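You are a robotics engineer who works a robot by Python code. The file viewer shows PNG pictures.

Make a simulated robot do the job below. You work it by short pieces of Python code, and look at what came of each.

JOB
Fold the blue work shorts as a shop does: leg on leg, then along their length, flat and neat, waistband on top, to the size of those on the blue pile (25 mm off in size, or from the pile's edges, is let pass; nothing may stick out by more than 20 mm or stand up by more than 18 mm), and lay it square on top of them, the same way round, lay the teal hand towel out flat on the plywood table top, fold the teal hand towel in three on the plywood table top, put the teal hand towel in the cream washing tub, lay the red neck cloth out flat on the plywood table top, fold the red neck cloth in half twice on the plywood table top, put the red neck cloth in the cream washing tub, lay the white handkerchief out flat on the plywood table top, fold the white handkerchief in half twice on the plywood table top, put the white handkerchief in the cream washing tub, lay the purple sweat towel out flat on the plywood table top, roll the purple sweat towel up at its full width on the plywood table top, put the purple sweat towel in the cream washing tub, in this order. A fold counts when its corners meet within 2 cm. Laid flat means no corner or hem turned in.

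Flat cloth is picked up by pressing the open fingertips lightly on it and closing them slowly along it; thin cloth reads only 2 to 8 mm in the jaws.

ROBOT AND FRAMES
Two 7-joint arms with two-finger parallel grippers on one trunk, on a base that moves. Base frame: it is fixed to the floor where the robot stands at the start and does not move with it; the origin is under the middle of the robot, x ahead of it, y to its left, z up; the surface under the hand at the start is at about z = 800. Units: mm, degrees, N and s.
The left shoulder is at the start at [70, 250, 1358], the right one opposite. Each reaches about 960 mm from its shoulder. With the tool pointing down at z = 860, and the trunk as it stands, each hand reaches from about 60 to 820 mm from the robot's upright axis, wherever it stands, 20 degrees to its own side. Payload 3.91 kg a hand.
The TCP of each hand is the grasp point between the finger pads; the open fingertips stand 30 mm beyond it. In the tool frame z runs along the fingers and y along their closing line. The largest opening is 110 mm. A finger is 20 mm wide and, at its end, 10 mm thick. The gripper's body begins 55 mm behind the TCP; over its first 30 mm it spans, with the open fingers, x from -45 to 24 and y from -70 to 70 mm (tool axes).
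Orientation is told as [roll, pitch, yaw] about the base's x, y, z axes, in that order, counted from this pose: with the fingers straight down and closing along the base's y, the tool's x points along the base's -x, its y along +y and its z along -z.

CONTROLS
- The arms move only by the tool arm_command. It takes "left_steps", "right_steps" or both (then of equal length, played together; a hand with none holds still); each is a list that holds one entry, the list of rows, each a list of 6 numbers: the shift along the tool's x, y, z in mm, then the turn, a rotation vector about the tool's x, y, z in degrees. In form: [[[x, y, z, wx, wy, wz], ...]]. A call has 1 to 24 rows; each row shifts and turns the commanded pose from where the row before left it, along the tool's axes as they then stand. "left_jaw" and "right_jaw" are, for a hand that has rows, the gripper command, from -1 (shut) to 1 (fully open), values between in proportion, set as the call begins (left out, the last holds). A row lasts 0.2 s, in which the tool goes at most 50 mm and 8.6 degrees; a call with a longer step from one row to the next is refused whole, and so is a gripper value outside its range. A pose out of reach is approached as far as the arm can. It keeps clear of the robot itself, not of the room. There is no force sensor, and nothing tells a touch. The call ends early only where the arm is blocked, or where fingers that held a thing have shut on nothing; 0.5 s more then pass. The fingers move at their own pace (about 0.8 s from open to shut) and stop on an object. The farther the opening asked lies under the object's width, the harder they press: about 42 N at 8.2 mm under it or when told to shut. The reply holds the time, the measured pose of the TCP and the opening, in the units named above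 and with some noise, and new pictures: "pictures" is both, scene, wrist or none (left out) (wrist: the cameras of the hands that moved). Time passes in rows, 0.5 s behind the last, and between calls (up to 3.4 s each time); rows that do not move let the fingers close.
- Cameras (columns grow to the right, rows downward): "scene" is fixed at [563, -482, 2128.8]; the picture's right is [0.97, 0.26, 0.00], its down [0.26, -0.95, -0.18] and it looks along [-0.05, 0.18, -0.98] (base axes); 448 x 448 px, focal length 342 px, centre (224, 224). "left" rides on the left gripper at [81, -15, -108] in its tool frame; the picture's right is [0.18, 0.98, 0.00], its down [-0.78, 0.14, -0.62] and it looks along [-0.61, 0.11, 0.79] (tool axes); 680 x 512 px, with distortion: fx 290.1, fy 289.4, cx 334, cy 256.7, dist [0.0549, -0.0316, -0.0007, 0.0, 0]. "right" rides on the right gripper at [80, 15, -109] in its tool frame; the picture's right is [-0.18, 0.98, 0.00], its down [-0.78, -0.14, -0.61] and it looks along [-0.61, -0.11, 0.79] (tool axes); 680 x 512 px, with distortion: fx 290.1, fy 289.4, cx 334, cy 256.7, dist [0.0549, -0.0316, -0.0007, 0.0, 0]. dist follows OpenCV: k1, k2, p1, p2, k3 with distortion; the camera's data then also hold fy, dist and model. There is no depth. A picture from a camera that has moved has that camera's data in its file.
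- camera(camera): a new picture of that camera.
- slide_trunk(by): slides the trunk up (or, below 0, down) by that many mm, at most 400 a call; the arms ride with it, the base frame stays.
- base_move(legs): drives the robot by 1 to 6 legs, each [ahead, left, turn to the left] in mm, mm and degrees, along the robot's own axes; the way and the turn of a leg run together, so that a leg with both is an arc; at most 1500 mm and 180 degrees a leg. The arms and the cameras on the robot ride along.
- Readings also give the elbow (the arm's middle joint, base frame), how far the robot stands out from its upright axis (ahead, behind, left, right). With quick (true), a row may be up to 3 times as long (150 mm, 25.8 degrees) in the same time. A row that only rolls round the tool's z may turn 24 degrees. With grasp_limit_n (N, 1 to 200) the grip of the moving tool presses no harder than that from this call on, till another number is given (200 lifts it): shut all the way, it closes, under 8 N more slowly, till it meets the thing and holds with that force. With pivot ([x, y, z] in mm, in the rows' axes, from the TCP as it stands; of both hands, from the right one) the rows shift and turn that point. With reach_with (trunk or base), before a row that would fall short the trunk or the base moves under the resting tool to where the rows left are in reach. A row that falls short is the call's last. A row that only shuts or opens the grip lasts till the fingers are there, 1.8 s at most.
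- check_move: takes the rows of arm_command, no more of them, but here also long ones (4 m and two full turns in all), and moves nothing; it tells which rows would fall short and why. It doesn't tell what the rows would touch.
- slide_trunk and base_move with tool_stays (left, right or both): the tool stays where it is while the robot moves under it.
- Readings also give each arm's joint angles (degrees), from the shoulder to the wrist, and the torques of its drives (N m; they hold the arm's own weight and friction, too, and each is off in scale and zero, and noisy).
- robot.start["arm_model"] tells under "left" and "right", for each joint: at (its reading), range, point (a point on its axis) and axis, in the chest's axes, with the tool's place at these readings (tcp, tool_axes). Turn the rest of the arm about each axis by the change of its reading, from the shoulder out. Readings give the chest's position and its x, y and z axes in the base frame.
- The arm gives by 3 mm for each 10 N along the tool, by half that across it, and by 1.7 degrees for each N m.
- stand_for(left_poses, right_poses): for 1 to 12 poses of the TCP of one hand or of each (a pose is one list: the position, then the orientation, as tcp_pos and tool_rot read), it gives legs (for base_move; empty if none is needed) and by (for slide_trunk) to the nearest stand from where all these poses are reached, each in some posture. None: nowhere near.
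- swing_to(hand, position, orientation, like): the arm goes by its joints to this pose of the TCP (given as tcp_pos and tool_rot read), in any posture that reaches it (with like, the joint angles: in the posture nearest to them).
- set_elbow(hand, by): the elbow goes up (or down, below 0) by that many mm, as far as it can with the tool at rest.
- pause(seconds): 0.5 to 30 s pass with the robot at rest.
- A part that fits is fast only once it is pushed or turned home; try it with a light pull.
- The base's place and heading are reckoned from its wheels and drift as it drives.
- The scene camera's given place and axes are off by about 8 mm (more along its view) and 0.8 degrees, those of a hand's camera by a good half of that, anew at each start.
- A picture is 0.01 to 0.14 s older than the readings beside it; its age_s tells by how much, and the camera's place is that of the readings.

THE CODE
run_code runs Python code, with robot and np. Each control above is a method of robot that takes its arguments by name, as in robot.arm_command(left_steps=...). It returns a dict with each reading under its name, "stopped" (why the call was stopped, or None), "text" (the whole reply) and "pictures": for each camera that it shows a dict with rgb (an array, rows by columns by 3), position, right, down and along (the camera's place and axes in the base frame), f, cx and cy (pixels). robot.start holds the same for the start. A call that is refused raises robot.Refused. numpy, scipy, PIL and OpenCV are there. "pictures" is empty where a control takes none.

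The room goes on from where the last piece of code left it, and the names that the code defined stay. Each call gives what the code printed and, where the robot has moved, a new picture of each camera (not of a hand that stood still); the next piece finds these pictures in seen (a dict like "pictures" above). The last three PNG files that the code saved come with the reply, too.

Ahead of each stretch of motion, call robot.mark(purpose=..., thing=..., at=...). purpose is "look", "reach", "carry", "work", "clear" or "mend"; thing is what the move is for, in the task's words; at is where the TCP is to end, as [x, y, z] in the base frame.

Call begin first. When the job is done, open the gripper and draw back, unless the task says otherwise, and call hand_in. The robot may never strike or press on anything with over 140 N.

Request:
begin()

```text
The code runs in /workdir/runs/start0.
t: 0.0
left_tcp_pos: [663.7, 246.2, 1002.1]
left_tool_rot: [0.2, 0.0, 0.4]
left_width: 110.1
left_joint angles: [36.5, 7.7, -10.3, 81.2, 13.5, -115.7, 10.2]
left_joint torques: [20.41, 1.95, 2.78, 7.35, -0.13, -0.15, 0.08]
left_elbow: [322.1, 299.9, 1050.9]
right_tcp_pos: [401.5, -146.7, 1141.3]
right_tool_rot: [0.0, -0.4, -0.4]
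right_width: 110.1
right_joint angles: [73.5, 43.4, -77.0, 133.4, -98.2, 99.2, -91.7]
right_joint torques: [25.35, 1.5, 6.51, 0.09, -0.08, -0.16, -0.12]
right_elbow: [362.8, -511.0, 1276.0]
trunk travel left (down, up): [-793.0, 147.0]
robot x, y, heading: [0.7, 0.3, -0.1]
stands out: [710.0, 290.0, 360.0, 590.0]
chest position: [5.2, -0.5, 1357.7]
chest axes: [[1.0, 0.0, -0.0038], [0.0, 1.0, 0.0004], [0.0038, -0.0004, 1.0]]
at 0 s; pictures: scene, right, left
```

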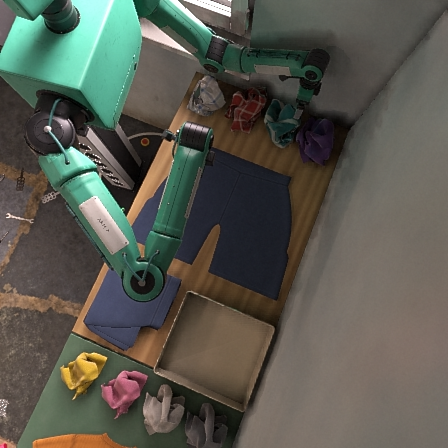

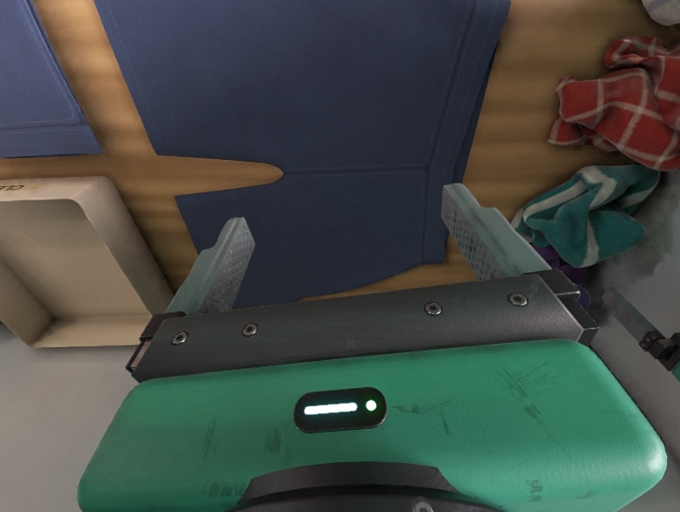

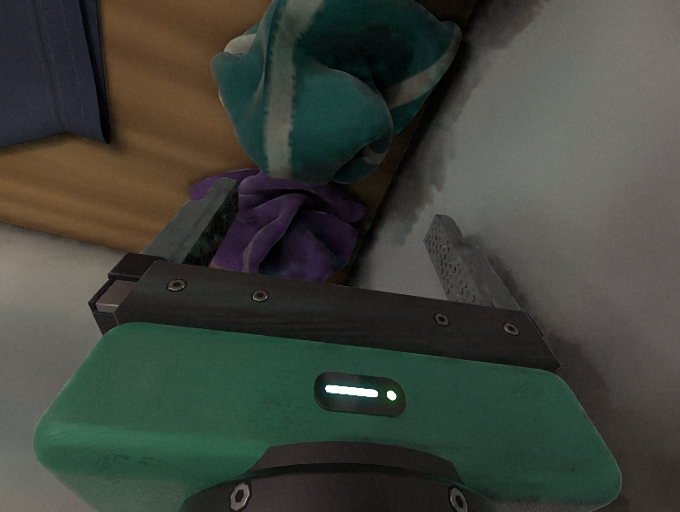

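```python
import numpy as np, cv2, json
from PIL import Image
s=robot.start
print(s.keys())
for k,v in s.items():
    if k not in('pictures','text'): print(k, v)
for k,p in s['pictures'].items():
    print(k,{a:(b if a!='rgb' else b.shape) for a,b in p.items()})
import os; print(os.getcwd(), os.listdir('.'))
print([m for m in dir(robot) if not m.startswith('_')])
p=s['pictures']['scene']
Image.fromarray(p['rgb']).resize((1344,1344),Image.LANCZOS).save('a.png')
```

```text
dict_keys(['stopped', 'text', 't', 'left_tcp_pos', 'left_tool_rot', 'left_width', 'left_joint angles', 'left_joint torques', 'left_elbow', 'right_tcp_pos', 'right_tool_rot', 'right_width', 'right_joint angles', 'right_joint torques', 'right_elbow', 'trunk travel left (down, up)', 'robot x, y, heading', 'stands out', 'chest position', 'chest axes', 'pictures', 'arm_model'])
stopped None
t 0.0
left_tcp_pos [663.7, 246.2, 1002.1]
left_tool_rot [0.2, 0.0, 0.4]
left_width 110.1
left_joint angles [36.5, 7.7, -10.3, 81.2, 13.5, -115.7, 10.2]
left_joint torques [20.41, 1.95, 2.78, 7.35, -0.13, -0.15, 0.08]
left_elbow [322.1, 299.9, 1050.9]
right_tcp_pos [401.5, -146.7, 1141.3]
right_tool_rot [0.0, -0.4, -0.4]
right_width 110.1
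right_joint angles [73.5, 43.4, -77.0, 133.4, -98.2, 99.2, -91.7]
right_joint torques [25.35, 1.5, 6.51, 0.09, -0.08, -0.16, -0.12]
right_elbow [362.8, -511.0, 1276.0]
trunk travel left (down, up) [-793.0, 147.0]
robot x, y, heading [0.7, 0.3, -0.1]
stands out [710.0, 290.0, 360.0, 590.0]
chest position [5.2, -0.5, 1357.7]
chest axes [[1.0, 0.0, -0.0038], [0.0, 1.0, 0.0004], [0.0038, -0.0004, 1.0]]
arm_model {'left': {'at': [36.49, 7.72, -10.32, 81.18, 13.48, -115.66, 10.23], 'range': [[-66.0, 170.0], [-23.0, 147.0], [-147.0, 147.0], [2.0, 144.0], [-164.0, 164.0], [-115.0, 115.0], [-172.0, 172.0]], 'point': [[64.8, 174.9, 0.5], [64.8, 250.5, 0.5], [135.9, 266.6, -94.8], [317.8, 300.6, -305.9], [431.7, 285.5, -271.3], [654.3, 246.5, -160.5], [654.7, 246.7, -215.5]], 'axis': [[0.0, -1.0, 0.0004], [0.8017, 0.0002, 0.5977], [-0.5923, -0.134, 0.7945], [-0.0647, -0.975, -0.2127], [-0.8845, 0.1547, -0.4402], [-0.1706, -0.9853, -0.0035], [-0.0085, -0.0021, 1.0]], 'slides': [False, False, False, False, False, False, False], 'tcp': [655.9, 246.9, -350.5], 'tool_axes': [[-0.9999, -0.0072, -0.0085], [-0.0072, 1.0, 0.002], [0.0085, 0.0021, -1.0]]}, 'right': {'at': [73.55, 43.43, -76.95, 133.45, -98.22, 99.25, -91.67], 'range': [[-66.0, 170.0], [-23.0, 147.0], [-147.0, 147.0], [2.0, 144.0], [-164.0, 164.0], [-115.0, 115.0], [-172.0, 172.0]], 'point': [[64.8, -173.9, 0.7], [64.8, -249.5, 0.7], [148.5, -332.0, -23.7], [357.8, -510.3, -79.8], [381.6, -393.8, -63.4], [389.9, -145.6, -22.9], [390.7, -145.6, -77.9]], 'axis': [[0.0, -1.0, 0.0004], [-0.2796, -0.0004, -0.9601], [0.6973, -0.6875, -0.2028], [0.1234, -0.1636, 0.9788], [0.0331, 0.9865, 0.1607], [-0.9993, 0.0358, -0.0141], [0.014, -0.0006, -0.9999]], 'slides': [False, False, False, False, False, False, False], 'tcp': [392.6, -145.7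, -212.9], 'tool_axes': [[-0.9999, 0.0067, -0.014], [0.0067, 1.0, -0.0005], [0.014, -0.0006, -0.9999]]}}
scene {'position': array([ 563. , -482. , 2128.8]), 'right': array([0.9655, 0.2604, 0.    ]), 'down': array([ 0.2561, -0.9493, -0.1826]), 'along': array([-0.0476,  0.1763, -0.9832]), 'f': 342.1, 'cx': 224.0, 'cy': 224.0, 'age_s': 0.034, 'rgb': (448, 448, 3)}
right {'position': array([ 320.2, -130.7, 1249.6]), 'right': array([0.1835, 0.983 , 0.0022]), 'down': array([ 0.7702, -0.1451,  0.6211]), 'along': array([ 0.6109, -0.1123, -0.7837]), 'f': 290.1, 'cx': 334.0, 'cy': 256.7, 'fy': 289.4, 'dist': array([ 0.0549, -0.0316, -0.0007,  0.    ,  0.    ]), 'model': 'radial', 'age_s': 0.039, 'rgb': (512, 680, 3)}
left {'position': array([ 582.7,  231. , 1110.8]), 'right': array([-0.1867,  0.9824,  0.0029]), 'down': array([0.7733, 0.1451, 0.6172]), 'along': array([ 0.606 ,  0.1175, -0.7867]), 'f': 290.1, 'cx': 334.0, 'cy': 256.7, 'fy': 289.4, 'dist': array([ 0.0549, -0.0316, -0.0007,  0.    ,  0.    ]), 'model': 'radial', 'age_s': 0.024, 'rgb': (512, 680, 3)}
/workdir/runs/start0 ['now.json', '.link', '.new', '.mark', '.shown', 'printed.txt', 'pics']
['Refused', 'start']
at 0 s; pictures: a.png
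```

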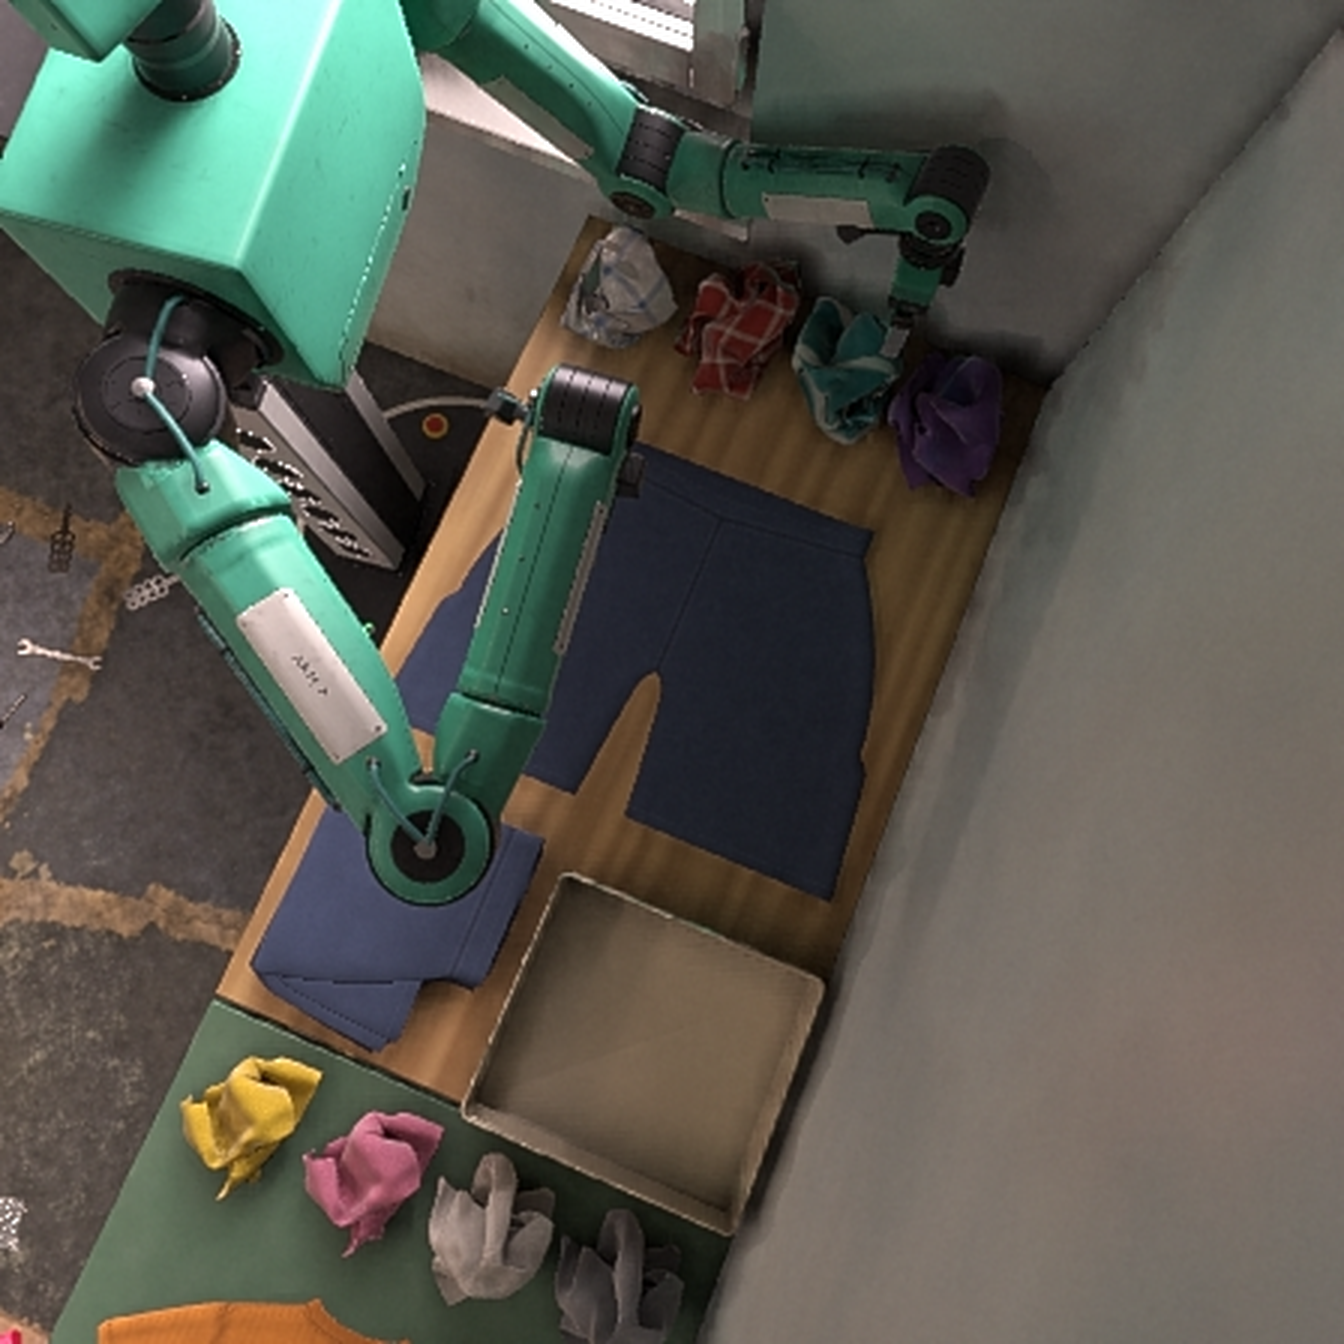

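```python
lib = r'''
import numpy as np, cv2
from PIL import Image, ImageDraw
from scipy.spatial.transform import Rotation as Rot, Slerp
ZT=800.
def camR(p):
    R=np.array([p['right'],p['down'],p['along']],float)
    u,s,vt=np.linalg.svd(R); return u@vt
def proj(p,P):
    P=np.asarray(P,float); q=(P-np.asarray(p['position']))@camR(p).T
    x=q[...,0]/q[...,2]; y=q[...,1]/q[...,2]
    if 'dist' in p:
        k1,k2,p1,p2,k3=p['dist']; r2=x*x+y*y
        bad=(r2>2.3)|(q[...,2]<=0)
        f=1+k1*r2+k2*r2*r2+k3*r2**3
        x,y=x*f+2*p1*x*y+p2*(r2+2*x*x), y*f+p1*(r2+2*y*y)+2*p2*x*y
        x=np.where(bad,-99,x)
    return np.stack([p['f']*x+p['cx'],p.get('fy',p['f'])*y+p['cy']],-1)
def ray(p,uv):
    uv=np.asarray(uv,float)
    if 'dist' in p:
        K=np.array([[p['f'],0,p['cx']],[0,p['fy'],p['cy']],[0,0,1]])
        xy=cv2.undistortPointsIter(uv.reshape(-1,1,2),K,np.array(p['dist'],float),None,None,(3,50,1e-9)).reshape(uv.shape)
    else: xy=(uv-[p['cx'],p['cy']])/p['f']
    d=np.concatenate([xy,np.ones(xy.shape[:-1]+(1,))],-1)@camR(p)
    return d/np.linalg.norm(d,axis=-1,keepdims=True)
def hit(p,uv,z=ZT):
    d=ray(p,uv); o=np.asarray(p['position'],float)
    return o+d*((z-o[2])/d[...,2:3])
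def tri(obs):
    A=np.zeros((3,3));b=np.zeros(3);L=[]
    for p,uv in obs:
        d=ray(p,uv);o=np.asarray(p['position'],float);M=np.eye(3)-np.outer(d,d);A+=M;b+=M@o;L.append((M,o))
    X=np.linalg.solve(A,b); return X,[round(float(np.linalg.norm(M@(X-o))),1) for M,o in L]
def ortho(p,x0,x1,y0,y1,z=ZT,s=1.0,grid=50,gain=1.0,name=None,pts=None,polys=None):
    # picture up = +x, picture left = +y
    H=int((x1-x0)*s);W=int((y1-y0)*s)
    X=x1-(np.arange(H)+.5)/s; Y=y1-(np.arange(W)+.5)/s
    P=np.stack([np.repeat(X[:,None],W,1),np.repeat(Y[None],H,0),np.full((H,W),float(z))],-1)
    uv=proj(p,P).astype(np.float32)
    im=cv2.remap(p['rgb'],uv[...,0],uv[...,1],cv2.INTER_CUBIC)
    if gain!=1: im=(255*(im/255.)**(1/gain)).astype(np.uint8)
    im=np.ascontiguousarray(im)
    if grid:
        ov=im.copy()
        for x in range(int(np.ceil(x0/grid)*grid),int(x1)+1,grid):
            r=int(round((x1-x)*s)); cv2.line(ov,(0,r),(W,r),(255,255,255),1)
        for y in range(int(np.ceil(y0/grid)*grid),int(y1)+1,grid):
            c=int(round((y1-y)*s)); cv2.line(ov,(c,0),(c,H),(255,255,255),1)
        im=cv2.addWeighted(im,.8,ov,.2,0)
        for x in range(int(np.ceil(x0/grid)*grid),int(x1)+1,grid):
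            cv2.putText(im,str(x),(2,int((x1-x)*s)-2),0,.4,(255,255,0),1,cv2.LINE_AA)
        for y in range(int(np.ceil(y0/grid)*grid),int(y1)+1,grid):
            cv2.putText(im,str(y),(int((y1-y)*s)+2,12),0,.4,(255,255,0),1,cv2.LINE_AA)
    if pts is not None:
        for q in pts: cv2.circle(im,(int((y1-q[1])*s),int((x1-q[0])*s)),3,(255,0,0),-1)
    if polys is not None:
        for pl in polys:
            cv2.polylines(im,[np.array([[(y1-q[1])*s,(x1-q[0])*s] for q in pl]).round().astype(np.int32)],True,(0,255,0),1,cv2.LINE_AA)
    if name: Image.fromarray(im).save(name)
    return im
def crop(p,u0,u1,v0,v1,k=4,gain=1.0,name='c.png',step=20):
    im=p['rgb'][v0:v1,u0:u1]
    im=cv2.resize(im,None,fx=k,fy=k,interpolation=cv2.INTER_CUBIC)
    if gain!=1: im=(255*(im/255.)**(1/gain)).astype(np.uint8)
    im=np.ascontiguousarray(im)
    if step:
        for u in range(int(np.ceil(u0/step)*step),u1,step):
            c=int((u-u0+.5)*k); cv2.line(im,(c,0),(c,8),(255,255,0),1); cv2.putText(im,str(u),(c-10,20),0,.35,(255,255,0),1,cv2.LINE_AA)
        for v in range(int(np.ceil(v0/step)*step),v1,step):
            r=int((v-v0+.5)*k); cv2.line(im,(0,r),(8,r),(255,255,0),1); cv2.putText(im,str(v),(10,r+4),0,.35,(255,255,0),1,cv2.LINE_AA)
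    if name: Image.fromarray(im).save(name)
    return im
R0=np.diag([-1.,1,-1])
def rpy2R(r): return Rot.from_euler('xyz',r,degrees=True).as_matrix()@R0
def R2rpy(R): return Rot.from_matrix(R@R0.T).as_euler('xyz',degrees=True)
'''
open('lib.py','w').write(lib); exec(lib)
P0=robot.start['pictures']
ortho(P0['scene'],150,1050,-1150,450,s=0.9,gain=1.4,name='a.png')
ortho(P0['right'],200,1000,-800,400,s=1.1,gain=1.4,name='b.png')
ortho(P0['left'],450,1000,-100,450,s=1.5,gain=1.6,name='c.png');
```

```text
at 0 s; pictures: a.png, b.png, c.png
```

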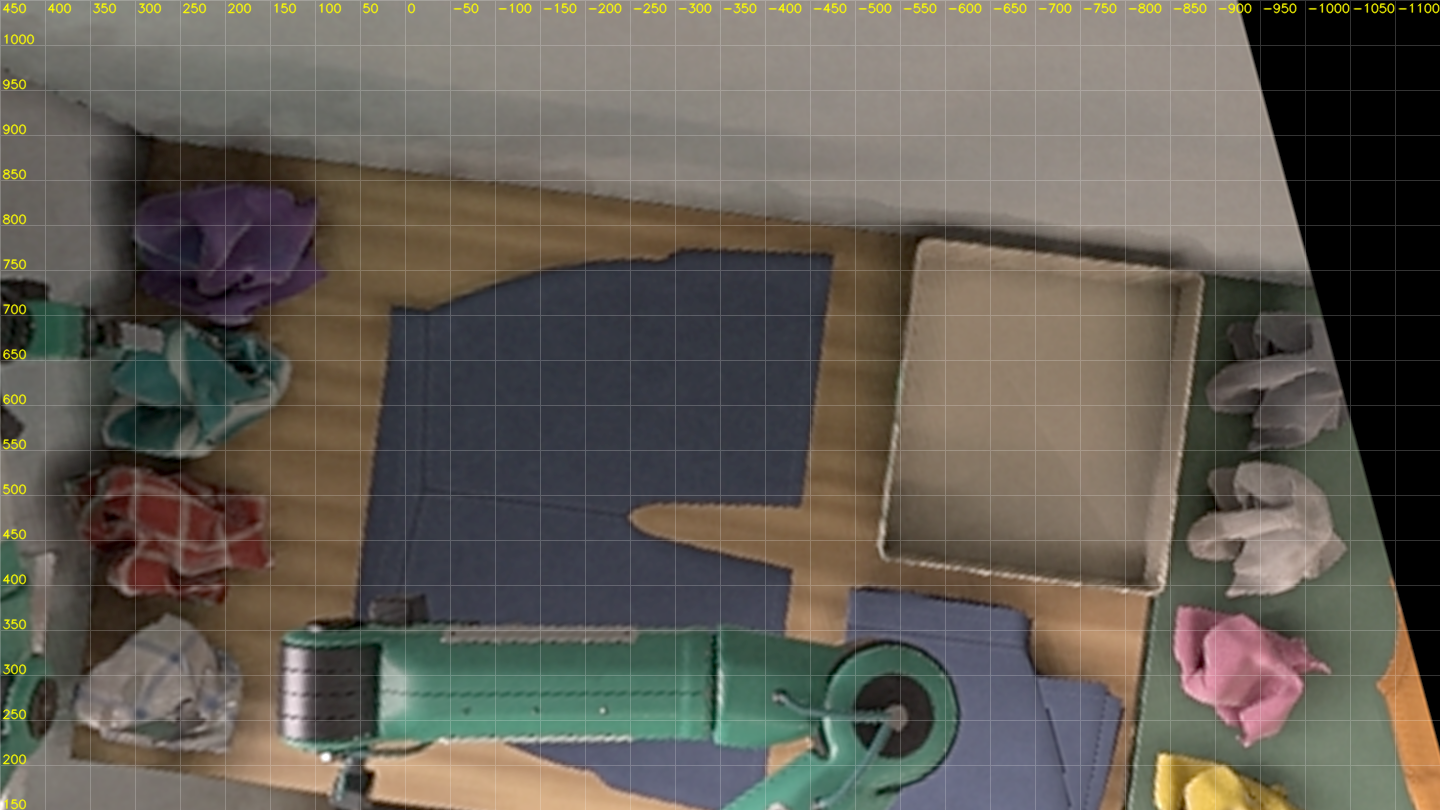

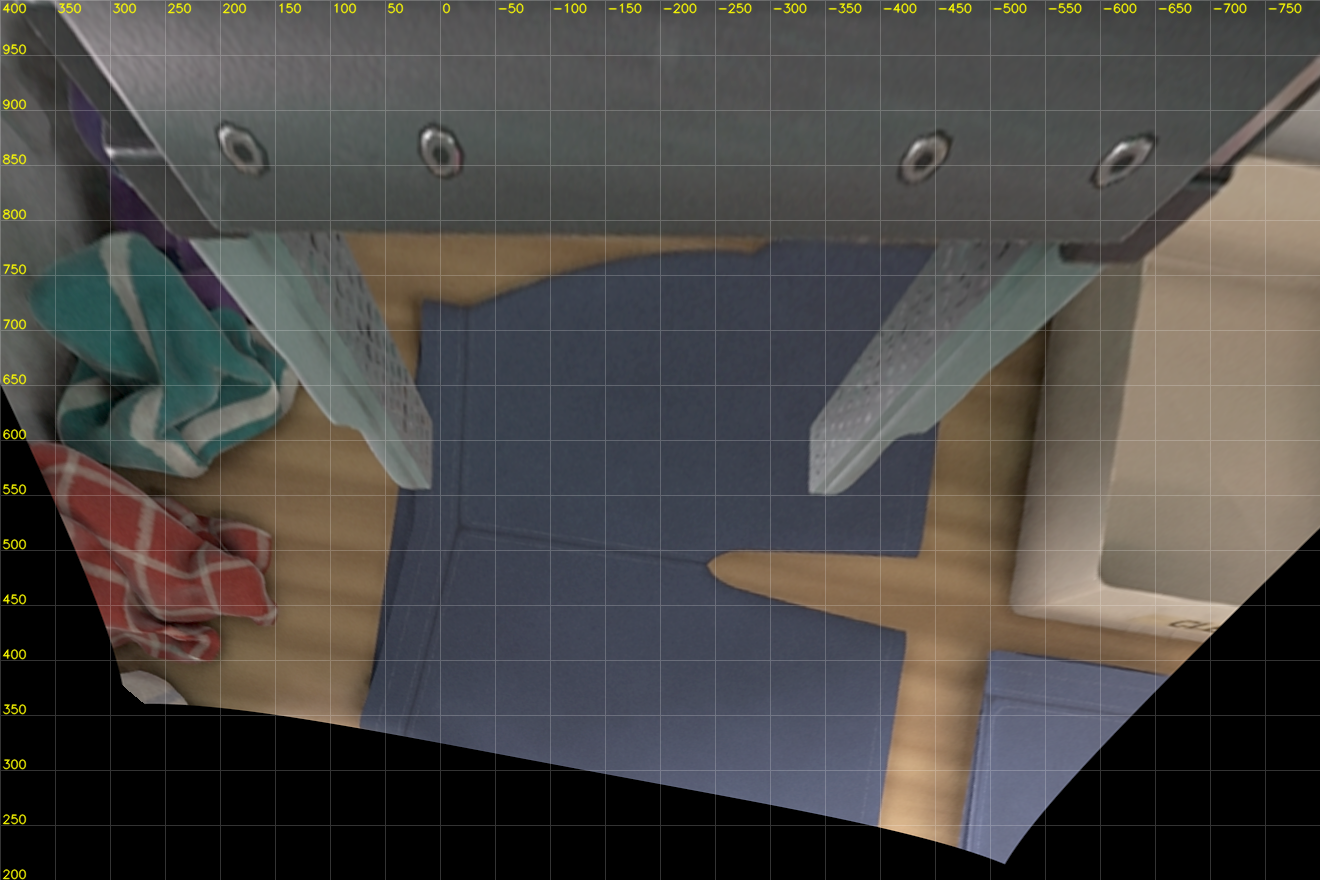

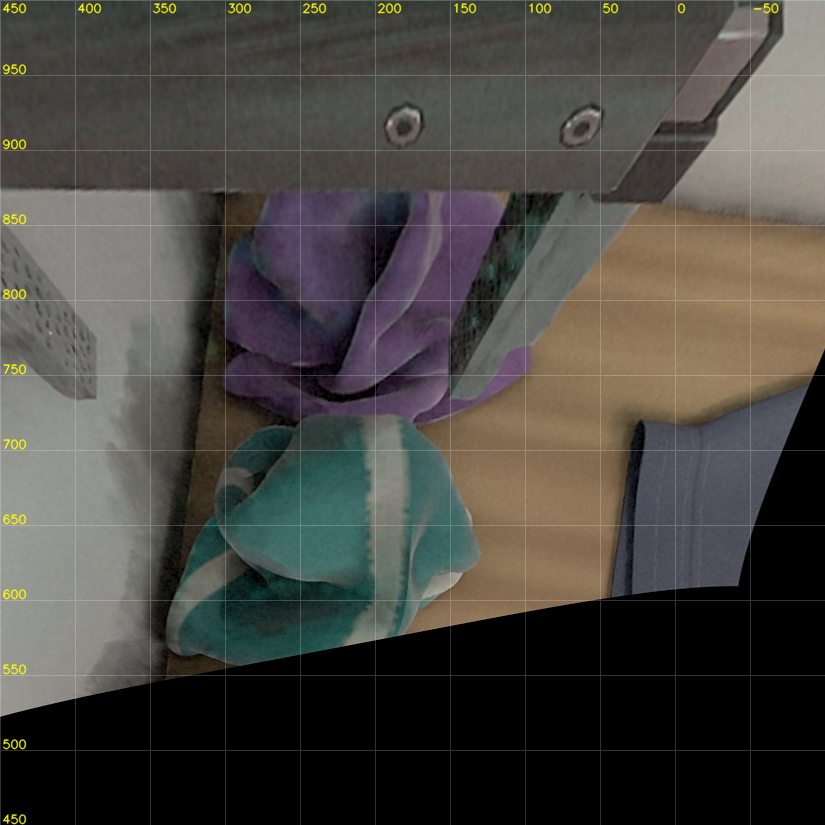

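```python
p=P0['scene']
for n,uv in dict(nl=(589/3,216/3),fl=(1052/3,383/3),nr=(217/3,997/3),fmid=(831/3,972/3),rmid=(462/3,1104/3)).items():
    print(n,hit(p,np.array(uv)-0.5).round(0))
ortho(P0['scene'],-100,900,-1000,0,s=1.3,gain=1.4,name='a.png')
crop(p,70,200,250,370,k=9,gain=1.5,name='b.png')
crop(P0['right'],0,340,0,256,k=4,gain=1.3,name='c.png');
```

```text
nl [208. 370. 800.]
fl [900. 290. 800.]
nr [  57. -787.  800.]
fmid [ 787. -559.  800.]
rmid [ 389. -828.  800.]
at 0 s; pictures: a.png, b.png, c.png
```

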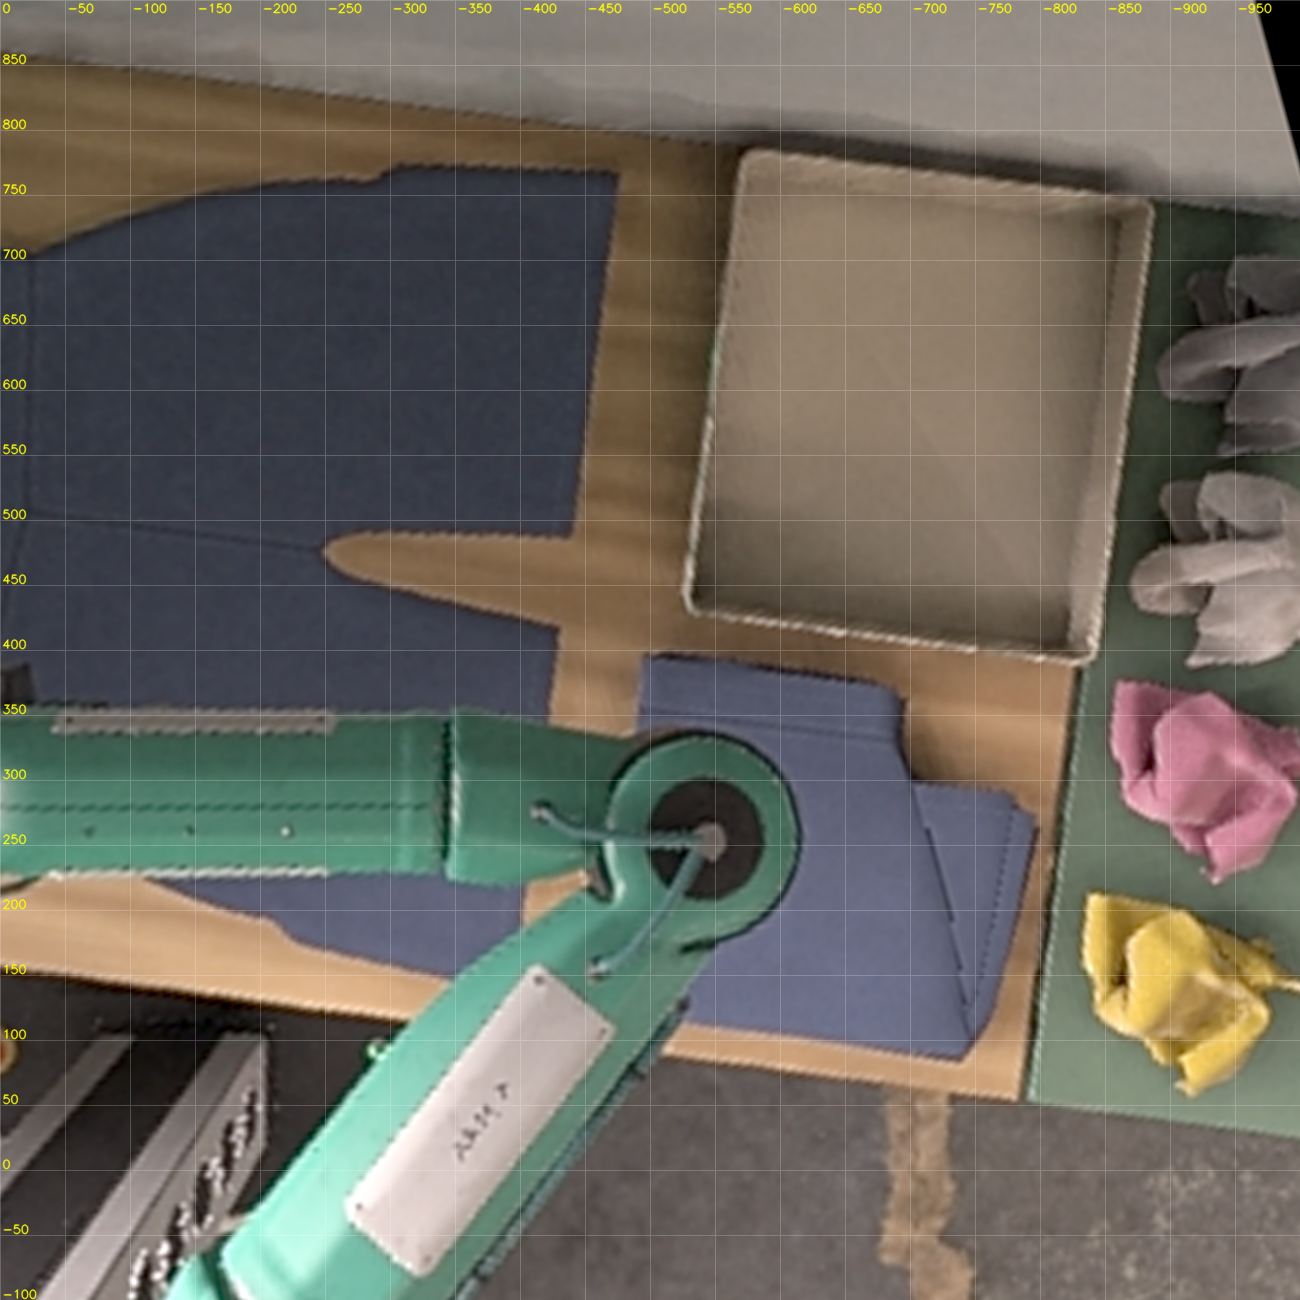

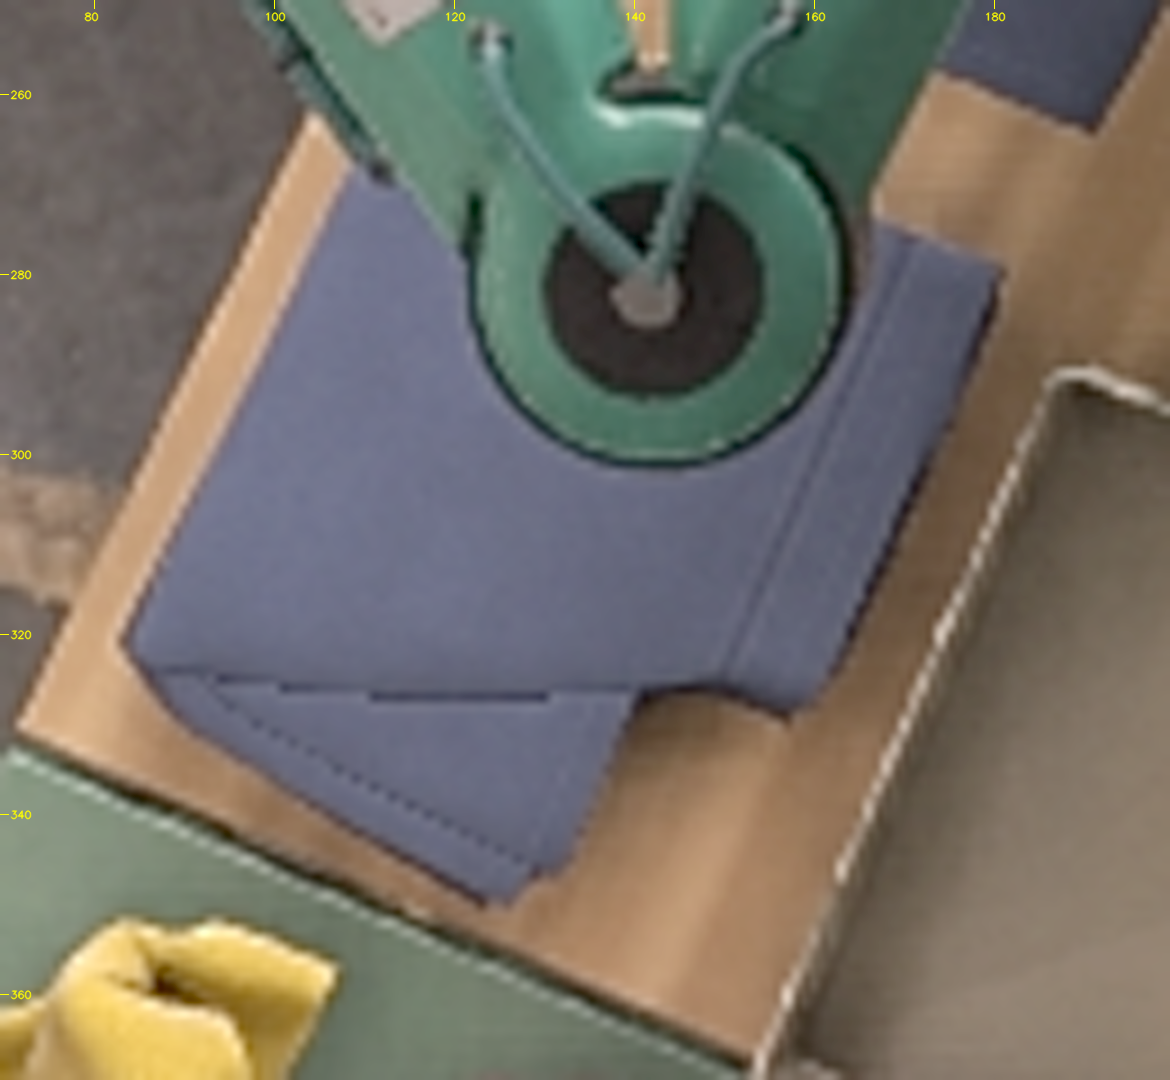

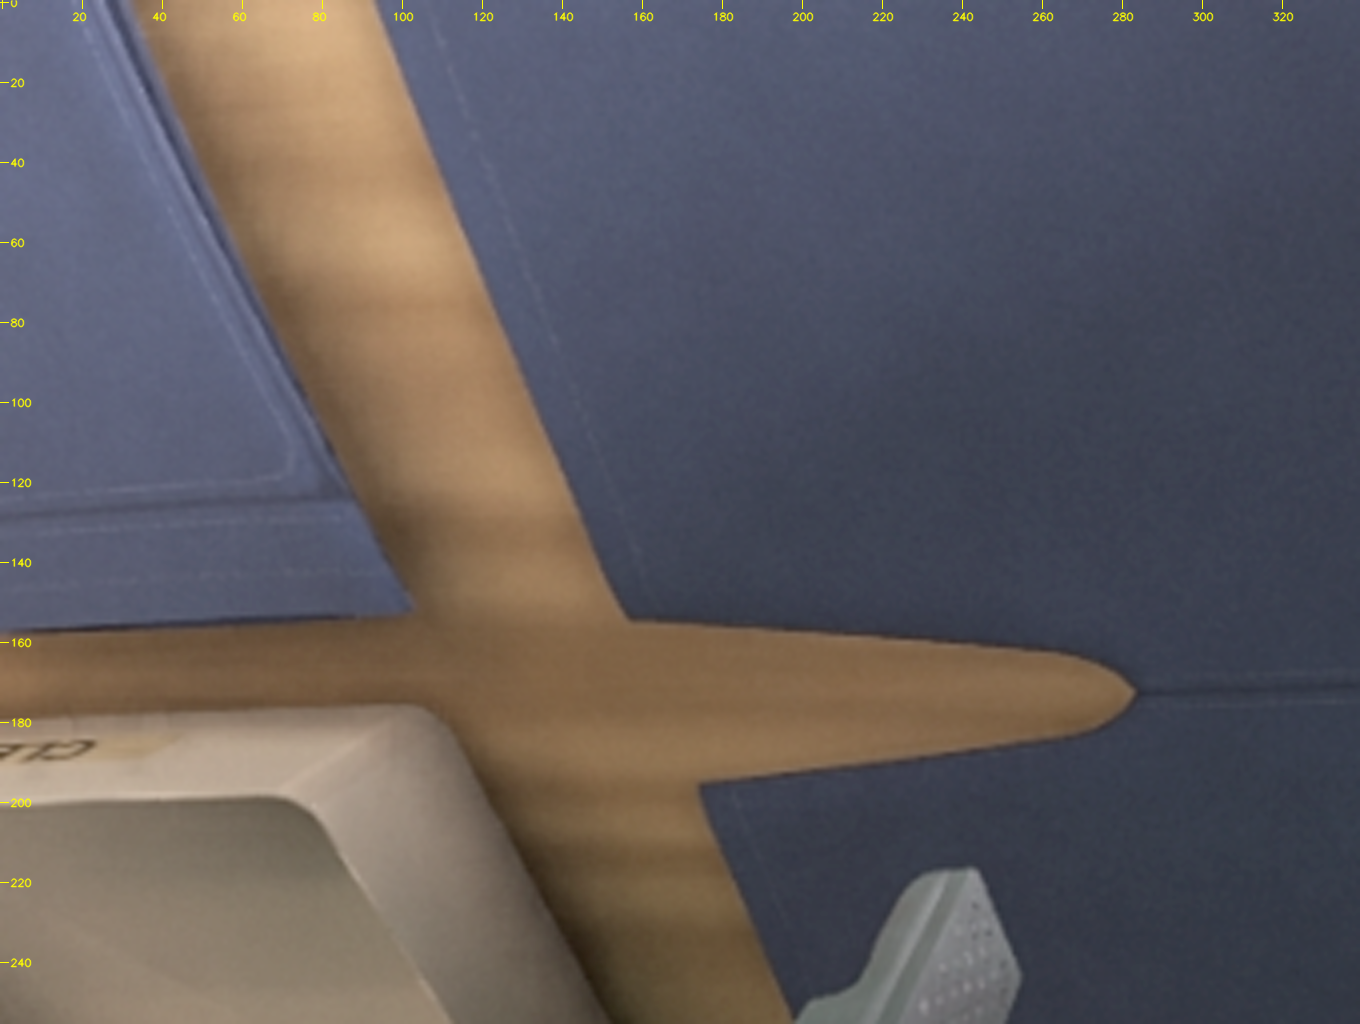

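```python
import time
ims=[robot.camera(camera='scene')['pictures']['scene'] for i in range(6)]
avg=dict(ims[0]); avg['rgb']=np.mean([i['rgb'] for i in ims],0).astype(np.uint8)
print(np.std([i['rgb'] for i in ims],0).mean())
S0=avg
ortho(avg,-900,600,-1600,900,z=0,s=0.55,grid=100,gain=1.5,name='a.png')
crop(avg,0,200,60,260,k=6,gain=1.6,name='b.png')
crop(avg,180,360,55,175,k=8,gain=1.6,name='c.png');
```

```text
0.8660989055876093
at 0 s; pictures: a.png, b.png, c.png
```

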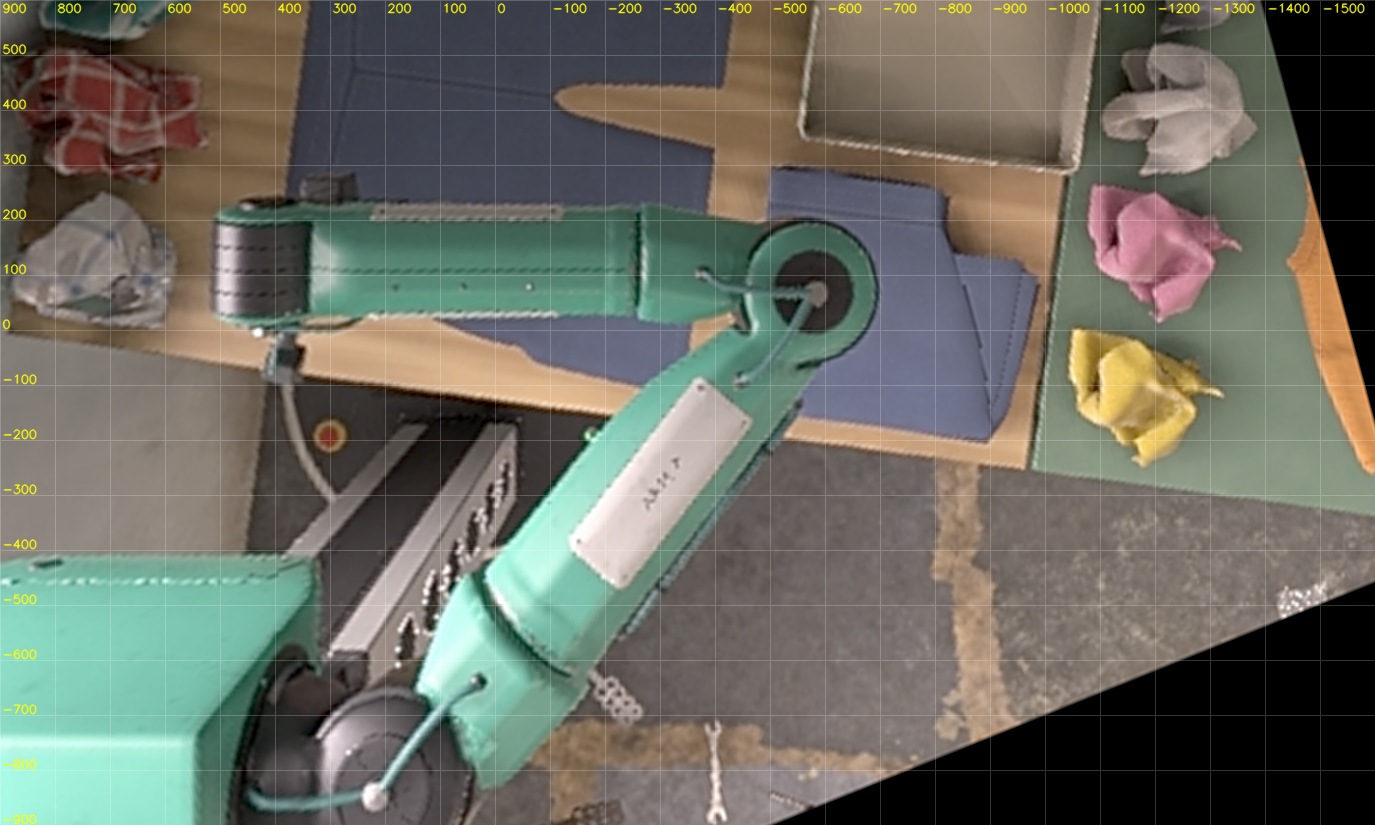

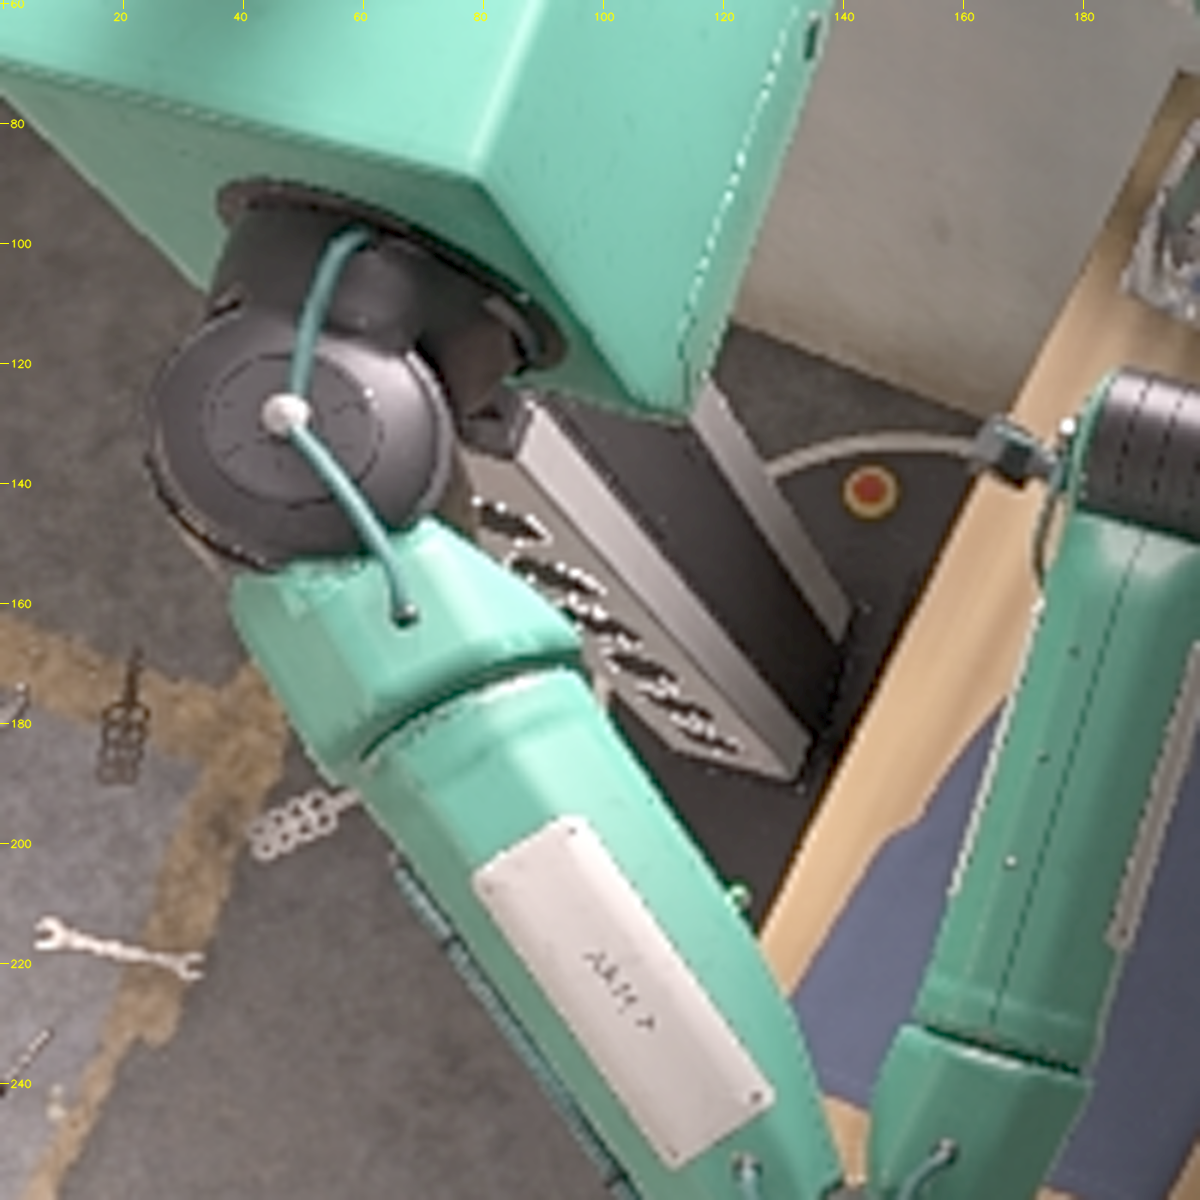

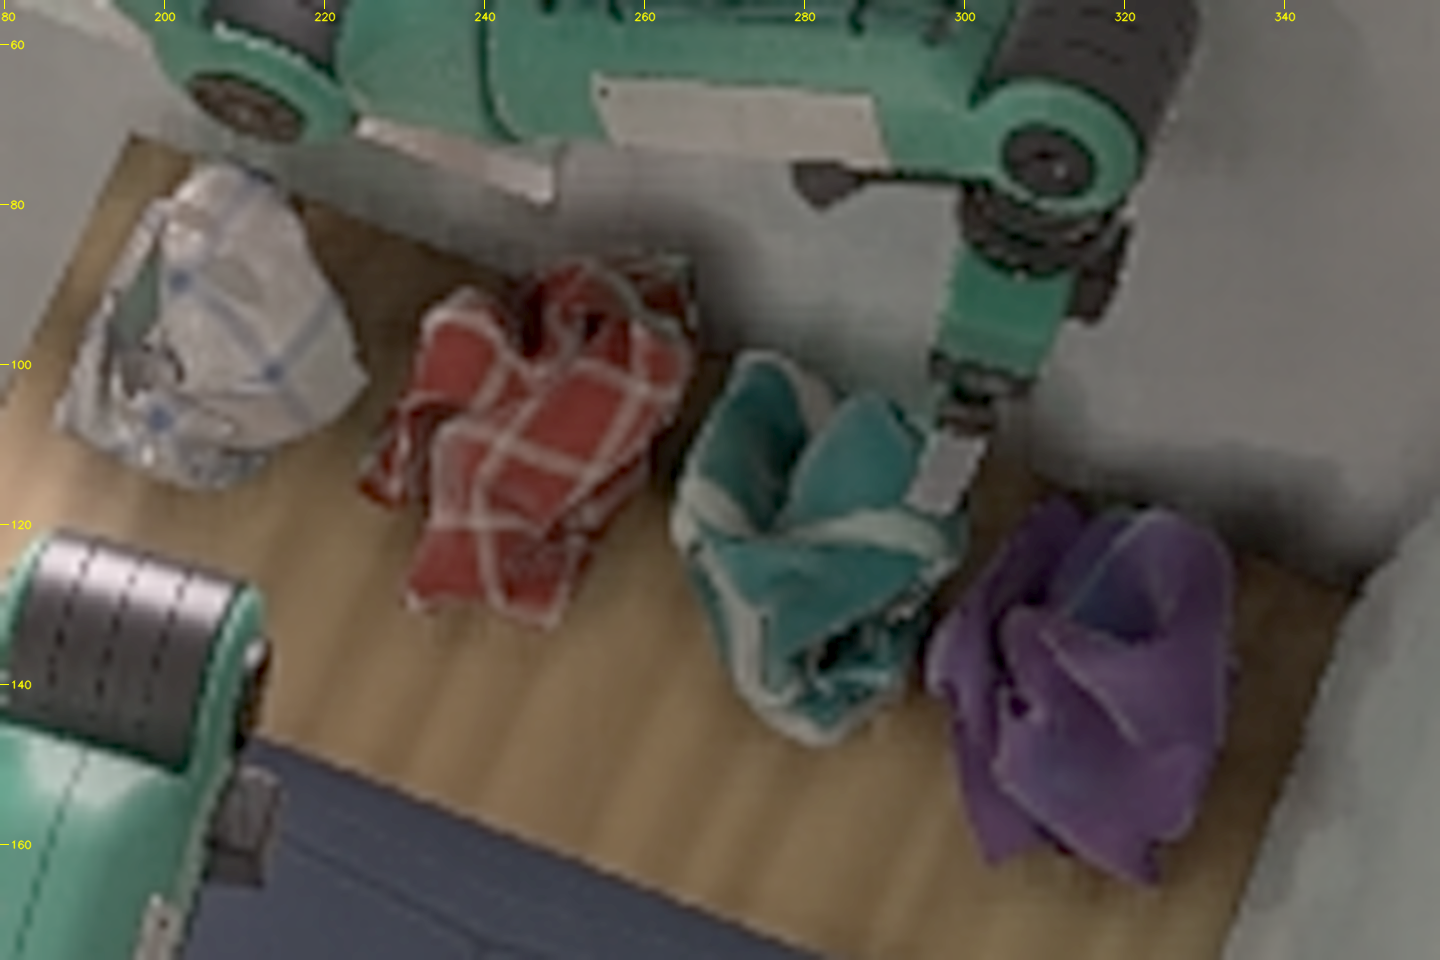

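```python
lib2 = r'''
TH=np.radians(-7.5)
TB=Rot.from_euler('z',TH).as_matrix()      # table -> base
def t2b(p): return np.asarray(p,float)@TB.T
def b2t(p): return np.asarray(p,float)@TB
def camT(p):
    q=dict(p)
    for k in('position','right','down','along'): q[k]=b2t(p[k])
    return q
def ori(yaw=0,tilt=0,roll=0):
    # table frame. yaw about z; tilt>0: fingers point ahead (away from the camera side); roll about the hand's ahead axis
    return (Rot.from_euler('z',yaw,degrees=True)*Rot.from_euler('x',roll,degrees=True)*Rot.from_euler('y',-tilt,degrees=True)).as_matrix()@R0
AM=robot.start['arm_model']
def fk(h,q):
    m=AM[h]; R=np.eye(3); t=np.zeros(3); pts=[];ax=[]
    for i in range(7):
        a=np.array(m['axis'][i]);a=a/np.linalg.norm(a);p=np.array(m['point'][i])
        pts.append(R@p+t);ax.append(R@a)
        Ri=Rot.from_rotvec(a*np.radians(q[i]-m['at'][i])).as_matrix()
        t=t+R@(p-Ri@p);R=R@Ri
    return R@np.array(m['tcp'])+t, R@np.array(m['tool_axes']).T, np.array(pts), np.array(ax)
def ik(h,p,R,q0,it=120,center=0.02):
    q=np.array(q0,float);rg=np.array(AM[h]['range']);mid=rg.mean(1);half=(rg[:,1]-rg[:,0])/2
    for k in range(it):
        t,Rt,pts,ax=fk(h,q)
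        e=np.r_[p-t,200*Rot.from_matrix(R@Rt.T).as_rotvec()]
        J=np.vstack([np.cross(ax,t-pts).T,200*ax.T])
        Jp=J.T@np.linalg.inv(J@J.T+100*np.eye(6))
        dq=Jp@e
        if k<it-15:
            g=-((q-mid)/half)**5*center*5
            dq=dq+(np.eye(7)-Jp@J)@g
        dq=dq/max(1,np.abs(dq).max()/0.3)
        q=np.clip(q+np.degrees(dq),rg[:,0],rg[:,1])
    t,Rt,pts,ax=fk(h,q)
    return q,np.linalg.norm(p-t),np.degrees(Rot.from_matrix(R@Rt.T).magnitude()),pts
def ikT(h,p,R,stand,q0,**k):
    # stand=(u,v,heading,chest z) in table frame
    C=Rot.from_euler('z',stand[2],degrees=True).as_matrix(); c=np.array([stand[0],stand[1],stand[3]])+C@[5,0,0]
    q,e,a,pts=ik(h,C.T@(np.asarray(p,float)-c),C.T@R,q0,**k)
    return q,e,a,pts@C.T+c
'''
open('lib2.py','w').write(lib2); exec(lib2)
np.set_printoptions(suppress=True,precision=1,linewidth=160)
s=robot.start
for h in('left','right'):
    t,R,pts,ax=fk(h,s[h+'_joint angles']); print(t,R.round(2))
for stand in[(-20,-170,0,1358),(-20,-170,0,1250),(-60,-170,0,1250)]:
  print(stand)
  for h,path in(('left',[((690,75,830),ori(0,0)),((500,75,980),ori(0,15)),((310,75,845),ori(0,30))]),('right',[((805,-340,830),ori(0,20)),((500,-340,1050),ori(0,25)),((195,-340,845),ori(0,30))])):
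    q=s[h+'_joint angles']
    for p,R in path:
        q,e,a,pts=ikT(h,p,R,stand,q); print(h,p,q,round(e,1),round(a,1),'elb',pts[3])
ortho(camT(S0['position'] is not None and S0),100,950,-900,450,s=1.05,gain=1.4,name='a.png');
```

```text
[ 655.8  246.7 -350.3] [[-1. -0.  0.]
 [-0.  1.  0.]
 [-0.  0. -1.]]
[ 392.4 -145.5 -213.5] [[-1.  0.  0.]
 [ 0.  1. -0.]
 [-0. -0. -1.]]
(-20, -170, 0, 1358)
left (690, 75, 830) [ 43.2  11.6 -31.7  46.1  29.3 -82.7  13.5] 0.0 0.0 elb [ 333.   150.7 1084.2]
left (500, 75, 980) [ 39.7  49.7 -59.8 115.4  45.6 -84.5  56.8] 0.0 0.0 elb [ 232.2  374.1 1156.2]
left (310, 75, 845) [  2.6  55.3 -63.5 126.   -5.2 -66.7  77.3] 0.0 0.0 elb [  70.7  399.1 1116.7]
right (805, -340, 830) [  62.4   -6.   -93.3    2.   -92.8   43.  -171.6] 22.6 2.3 elb [ 400.6 -358.1 1175.7]
right (500, -340, 1050) [  58.5  -23.  -103.1    2.  -102.8   63.5 -172. ] 356.6 36.5 elb [ 355.7 -245.3 1167.8]
right (195, -340, 845) [ 143.8  -23.  -110.3    2.  -110.8  106.9 -172. ] 1074.9 48.8 elb [ 267.4 -245.8 1646.5]
(-20, -170, 0, 1250)
left (690, 75, 830) [ 50.   22.  -46.4  62.1  46.2 -92.1  24.7] 0.0 0.0 elb [ 347.7  216.9 1020.2]
left (500, 75, 980) [ 67.2  55.8 -77.6 121.8  62.3 -84.6  65. ] 0.0 0.0 elb [ 273.7  400.5 1161.8]
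left (310, 75, 845) [ 20.6  63.4 -75.  141.6   4.4 -78.   82.4] 0.0 0.0 elb [ 124.4  429.4 1068.6]
right (805, -340, 830) [  73.2   13.2  -98.1   40.8 -103.9   53.  -145.1] 0.0 0.0 elb [ 426.5 -491.4 1135.3]
right (500, -340, 1050) [  93.8   47.   -99.6  127.2 -116.9   79.5  -96. ] 0.0 0.0 elb [ 336.8 -698.2 1267.8]
right (195, -340, 845) [  71.8   13.9 -147.   144.  -164.   103.6  -26.6] 24.8 5.4 elb [ 416.3 -505.  1113.8]
(-60, -170, 0, 1250)
left (690, 75, 830) [ 53.   14.6 -38.5  48.7  38.  -91.   16.6] 0.0 0.0 elb [ 331.7  169.1 1029.3]
left (500, 75, 980) [ 67.1  52.6 -75.7 114.8  62.9 -84.6  60.6] 0.0 0.0 elb [ 250.1  386.4 1155.1]
left (310, 75, 845) [ 26.4  61.9 -74.6 137.7  10.5 -76.4  80.2] 0.0 0.0 elb [ 106.7  424.3 1069.3]
right (805, -340, 830) [  71.4   -3.   -89.3    6.   -97.7   51.9 -168.6] 1.6 0.3 elb [ 387.8 -378.3 1125. ]
right (500, -340, 1050) [  93.3   45.3  -98.8  120.4 -115.8   77.6 -100.9] 0.0 0.0 elb [ 305.  -689.6 1265.7]
right (195, -340, 845) [  76.9   19.5 -147.   144.  -164.    95.8  -32.8] 6.5 4.4 elb [ 377.2 -542.5 1149.4]
at 0 s; pictures: a.png
```

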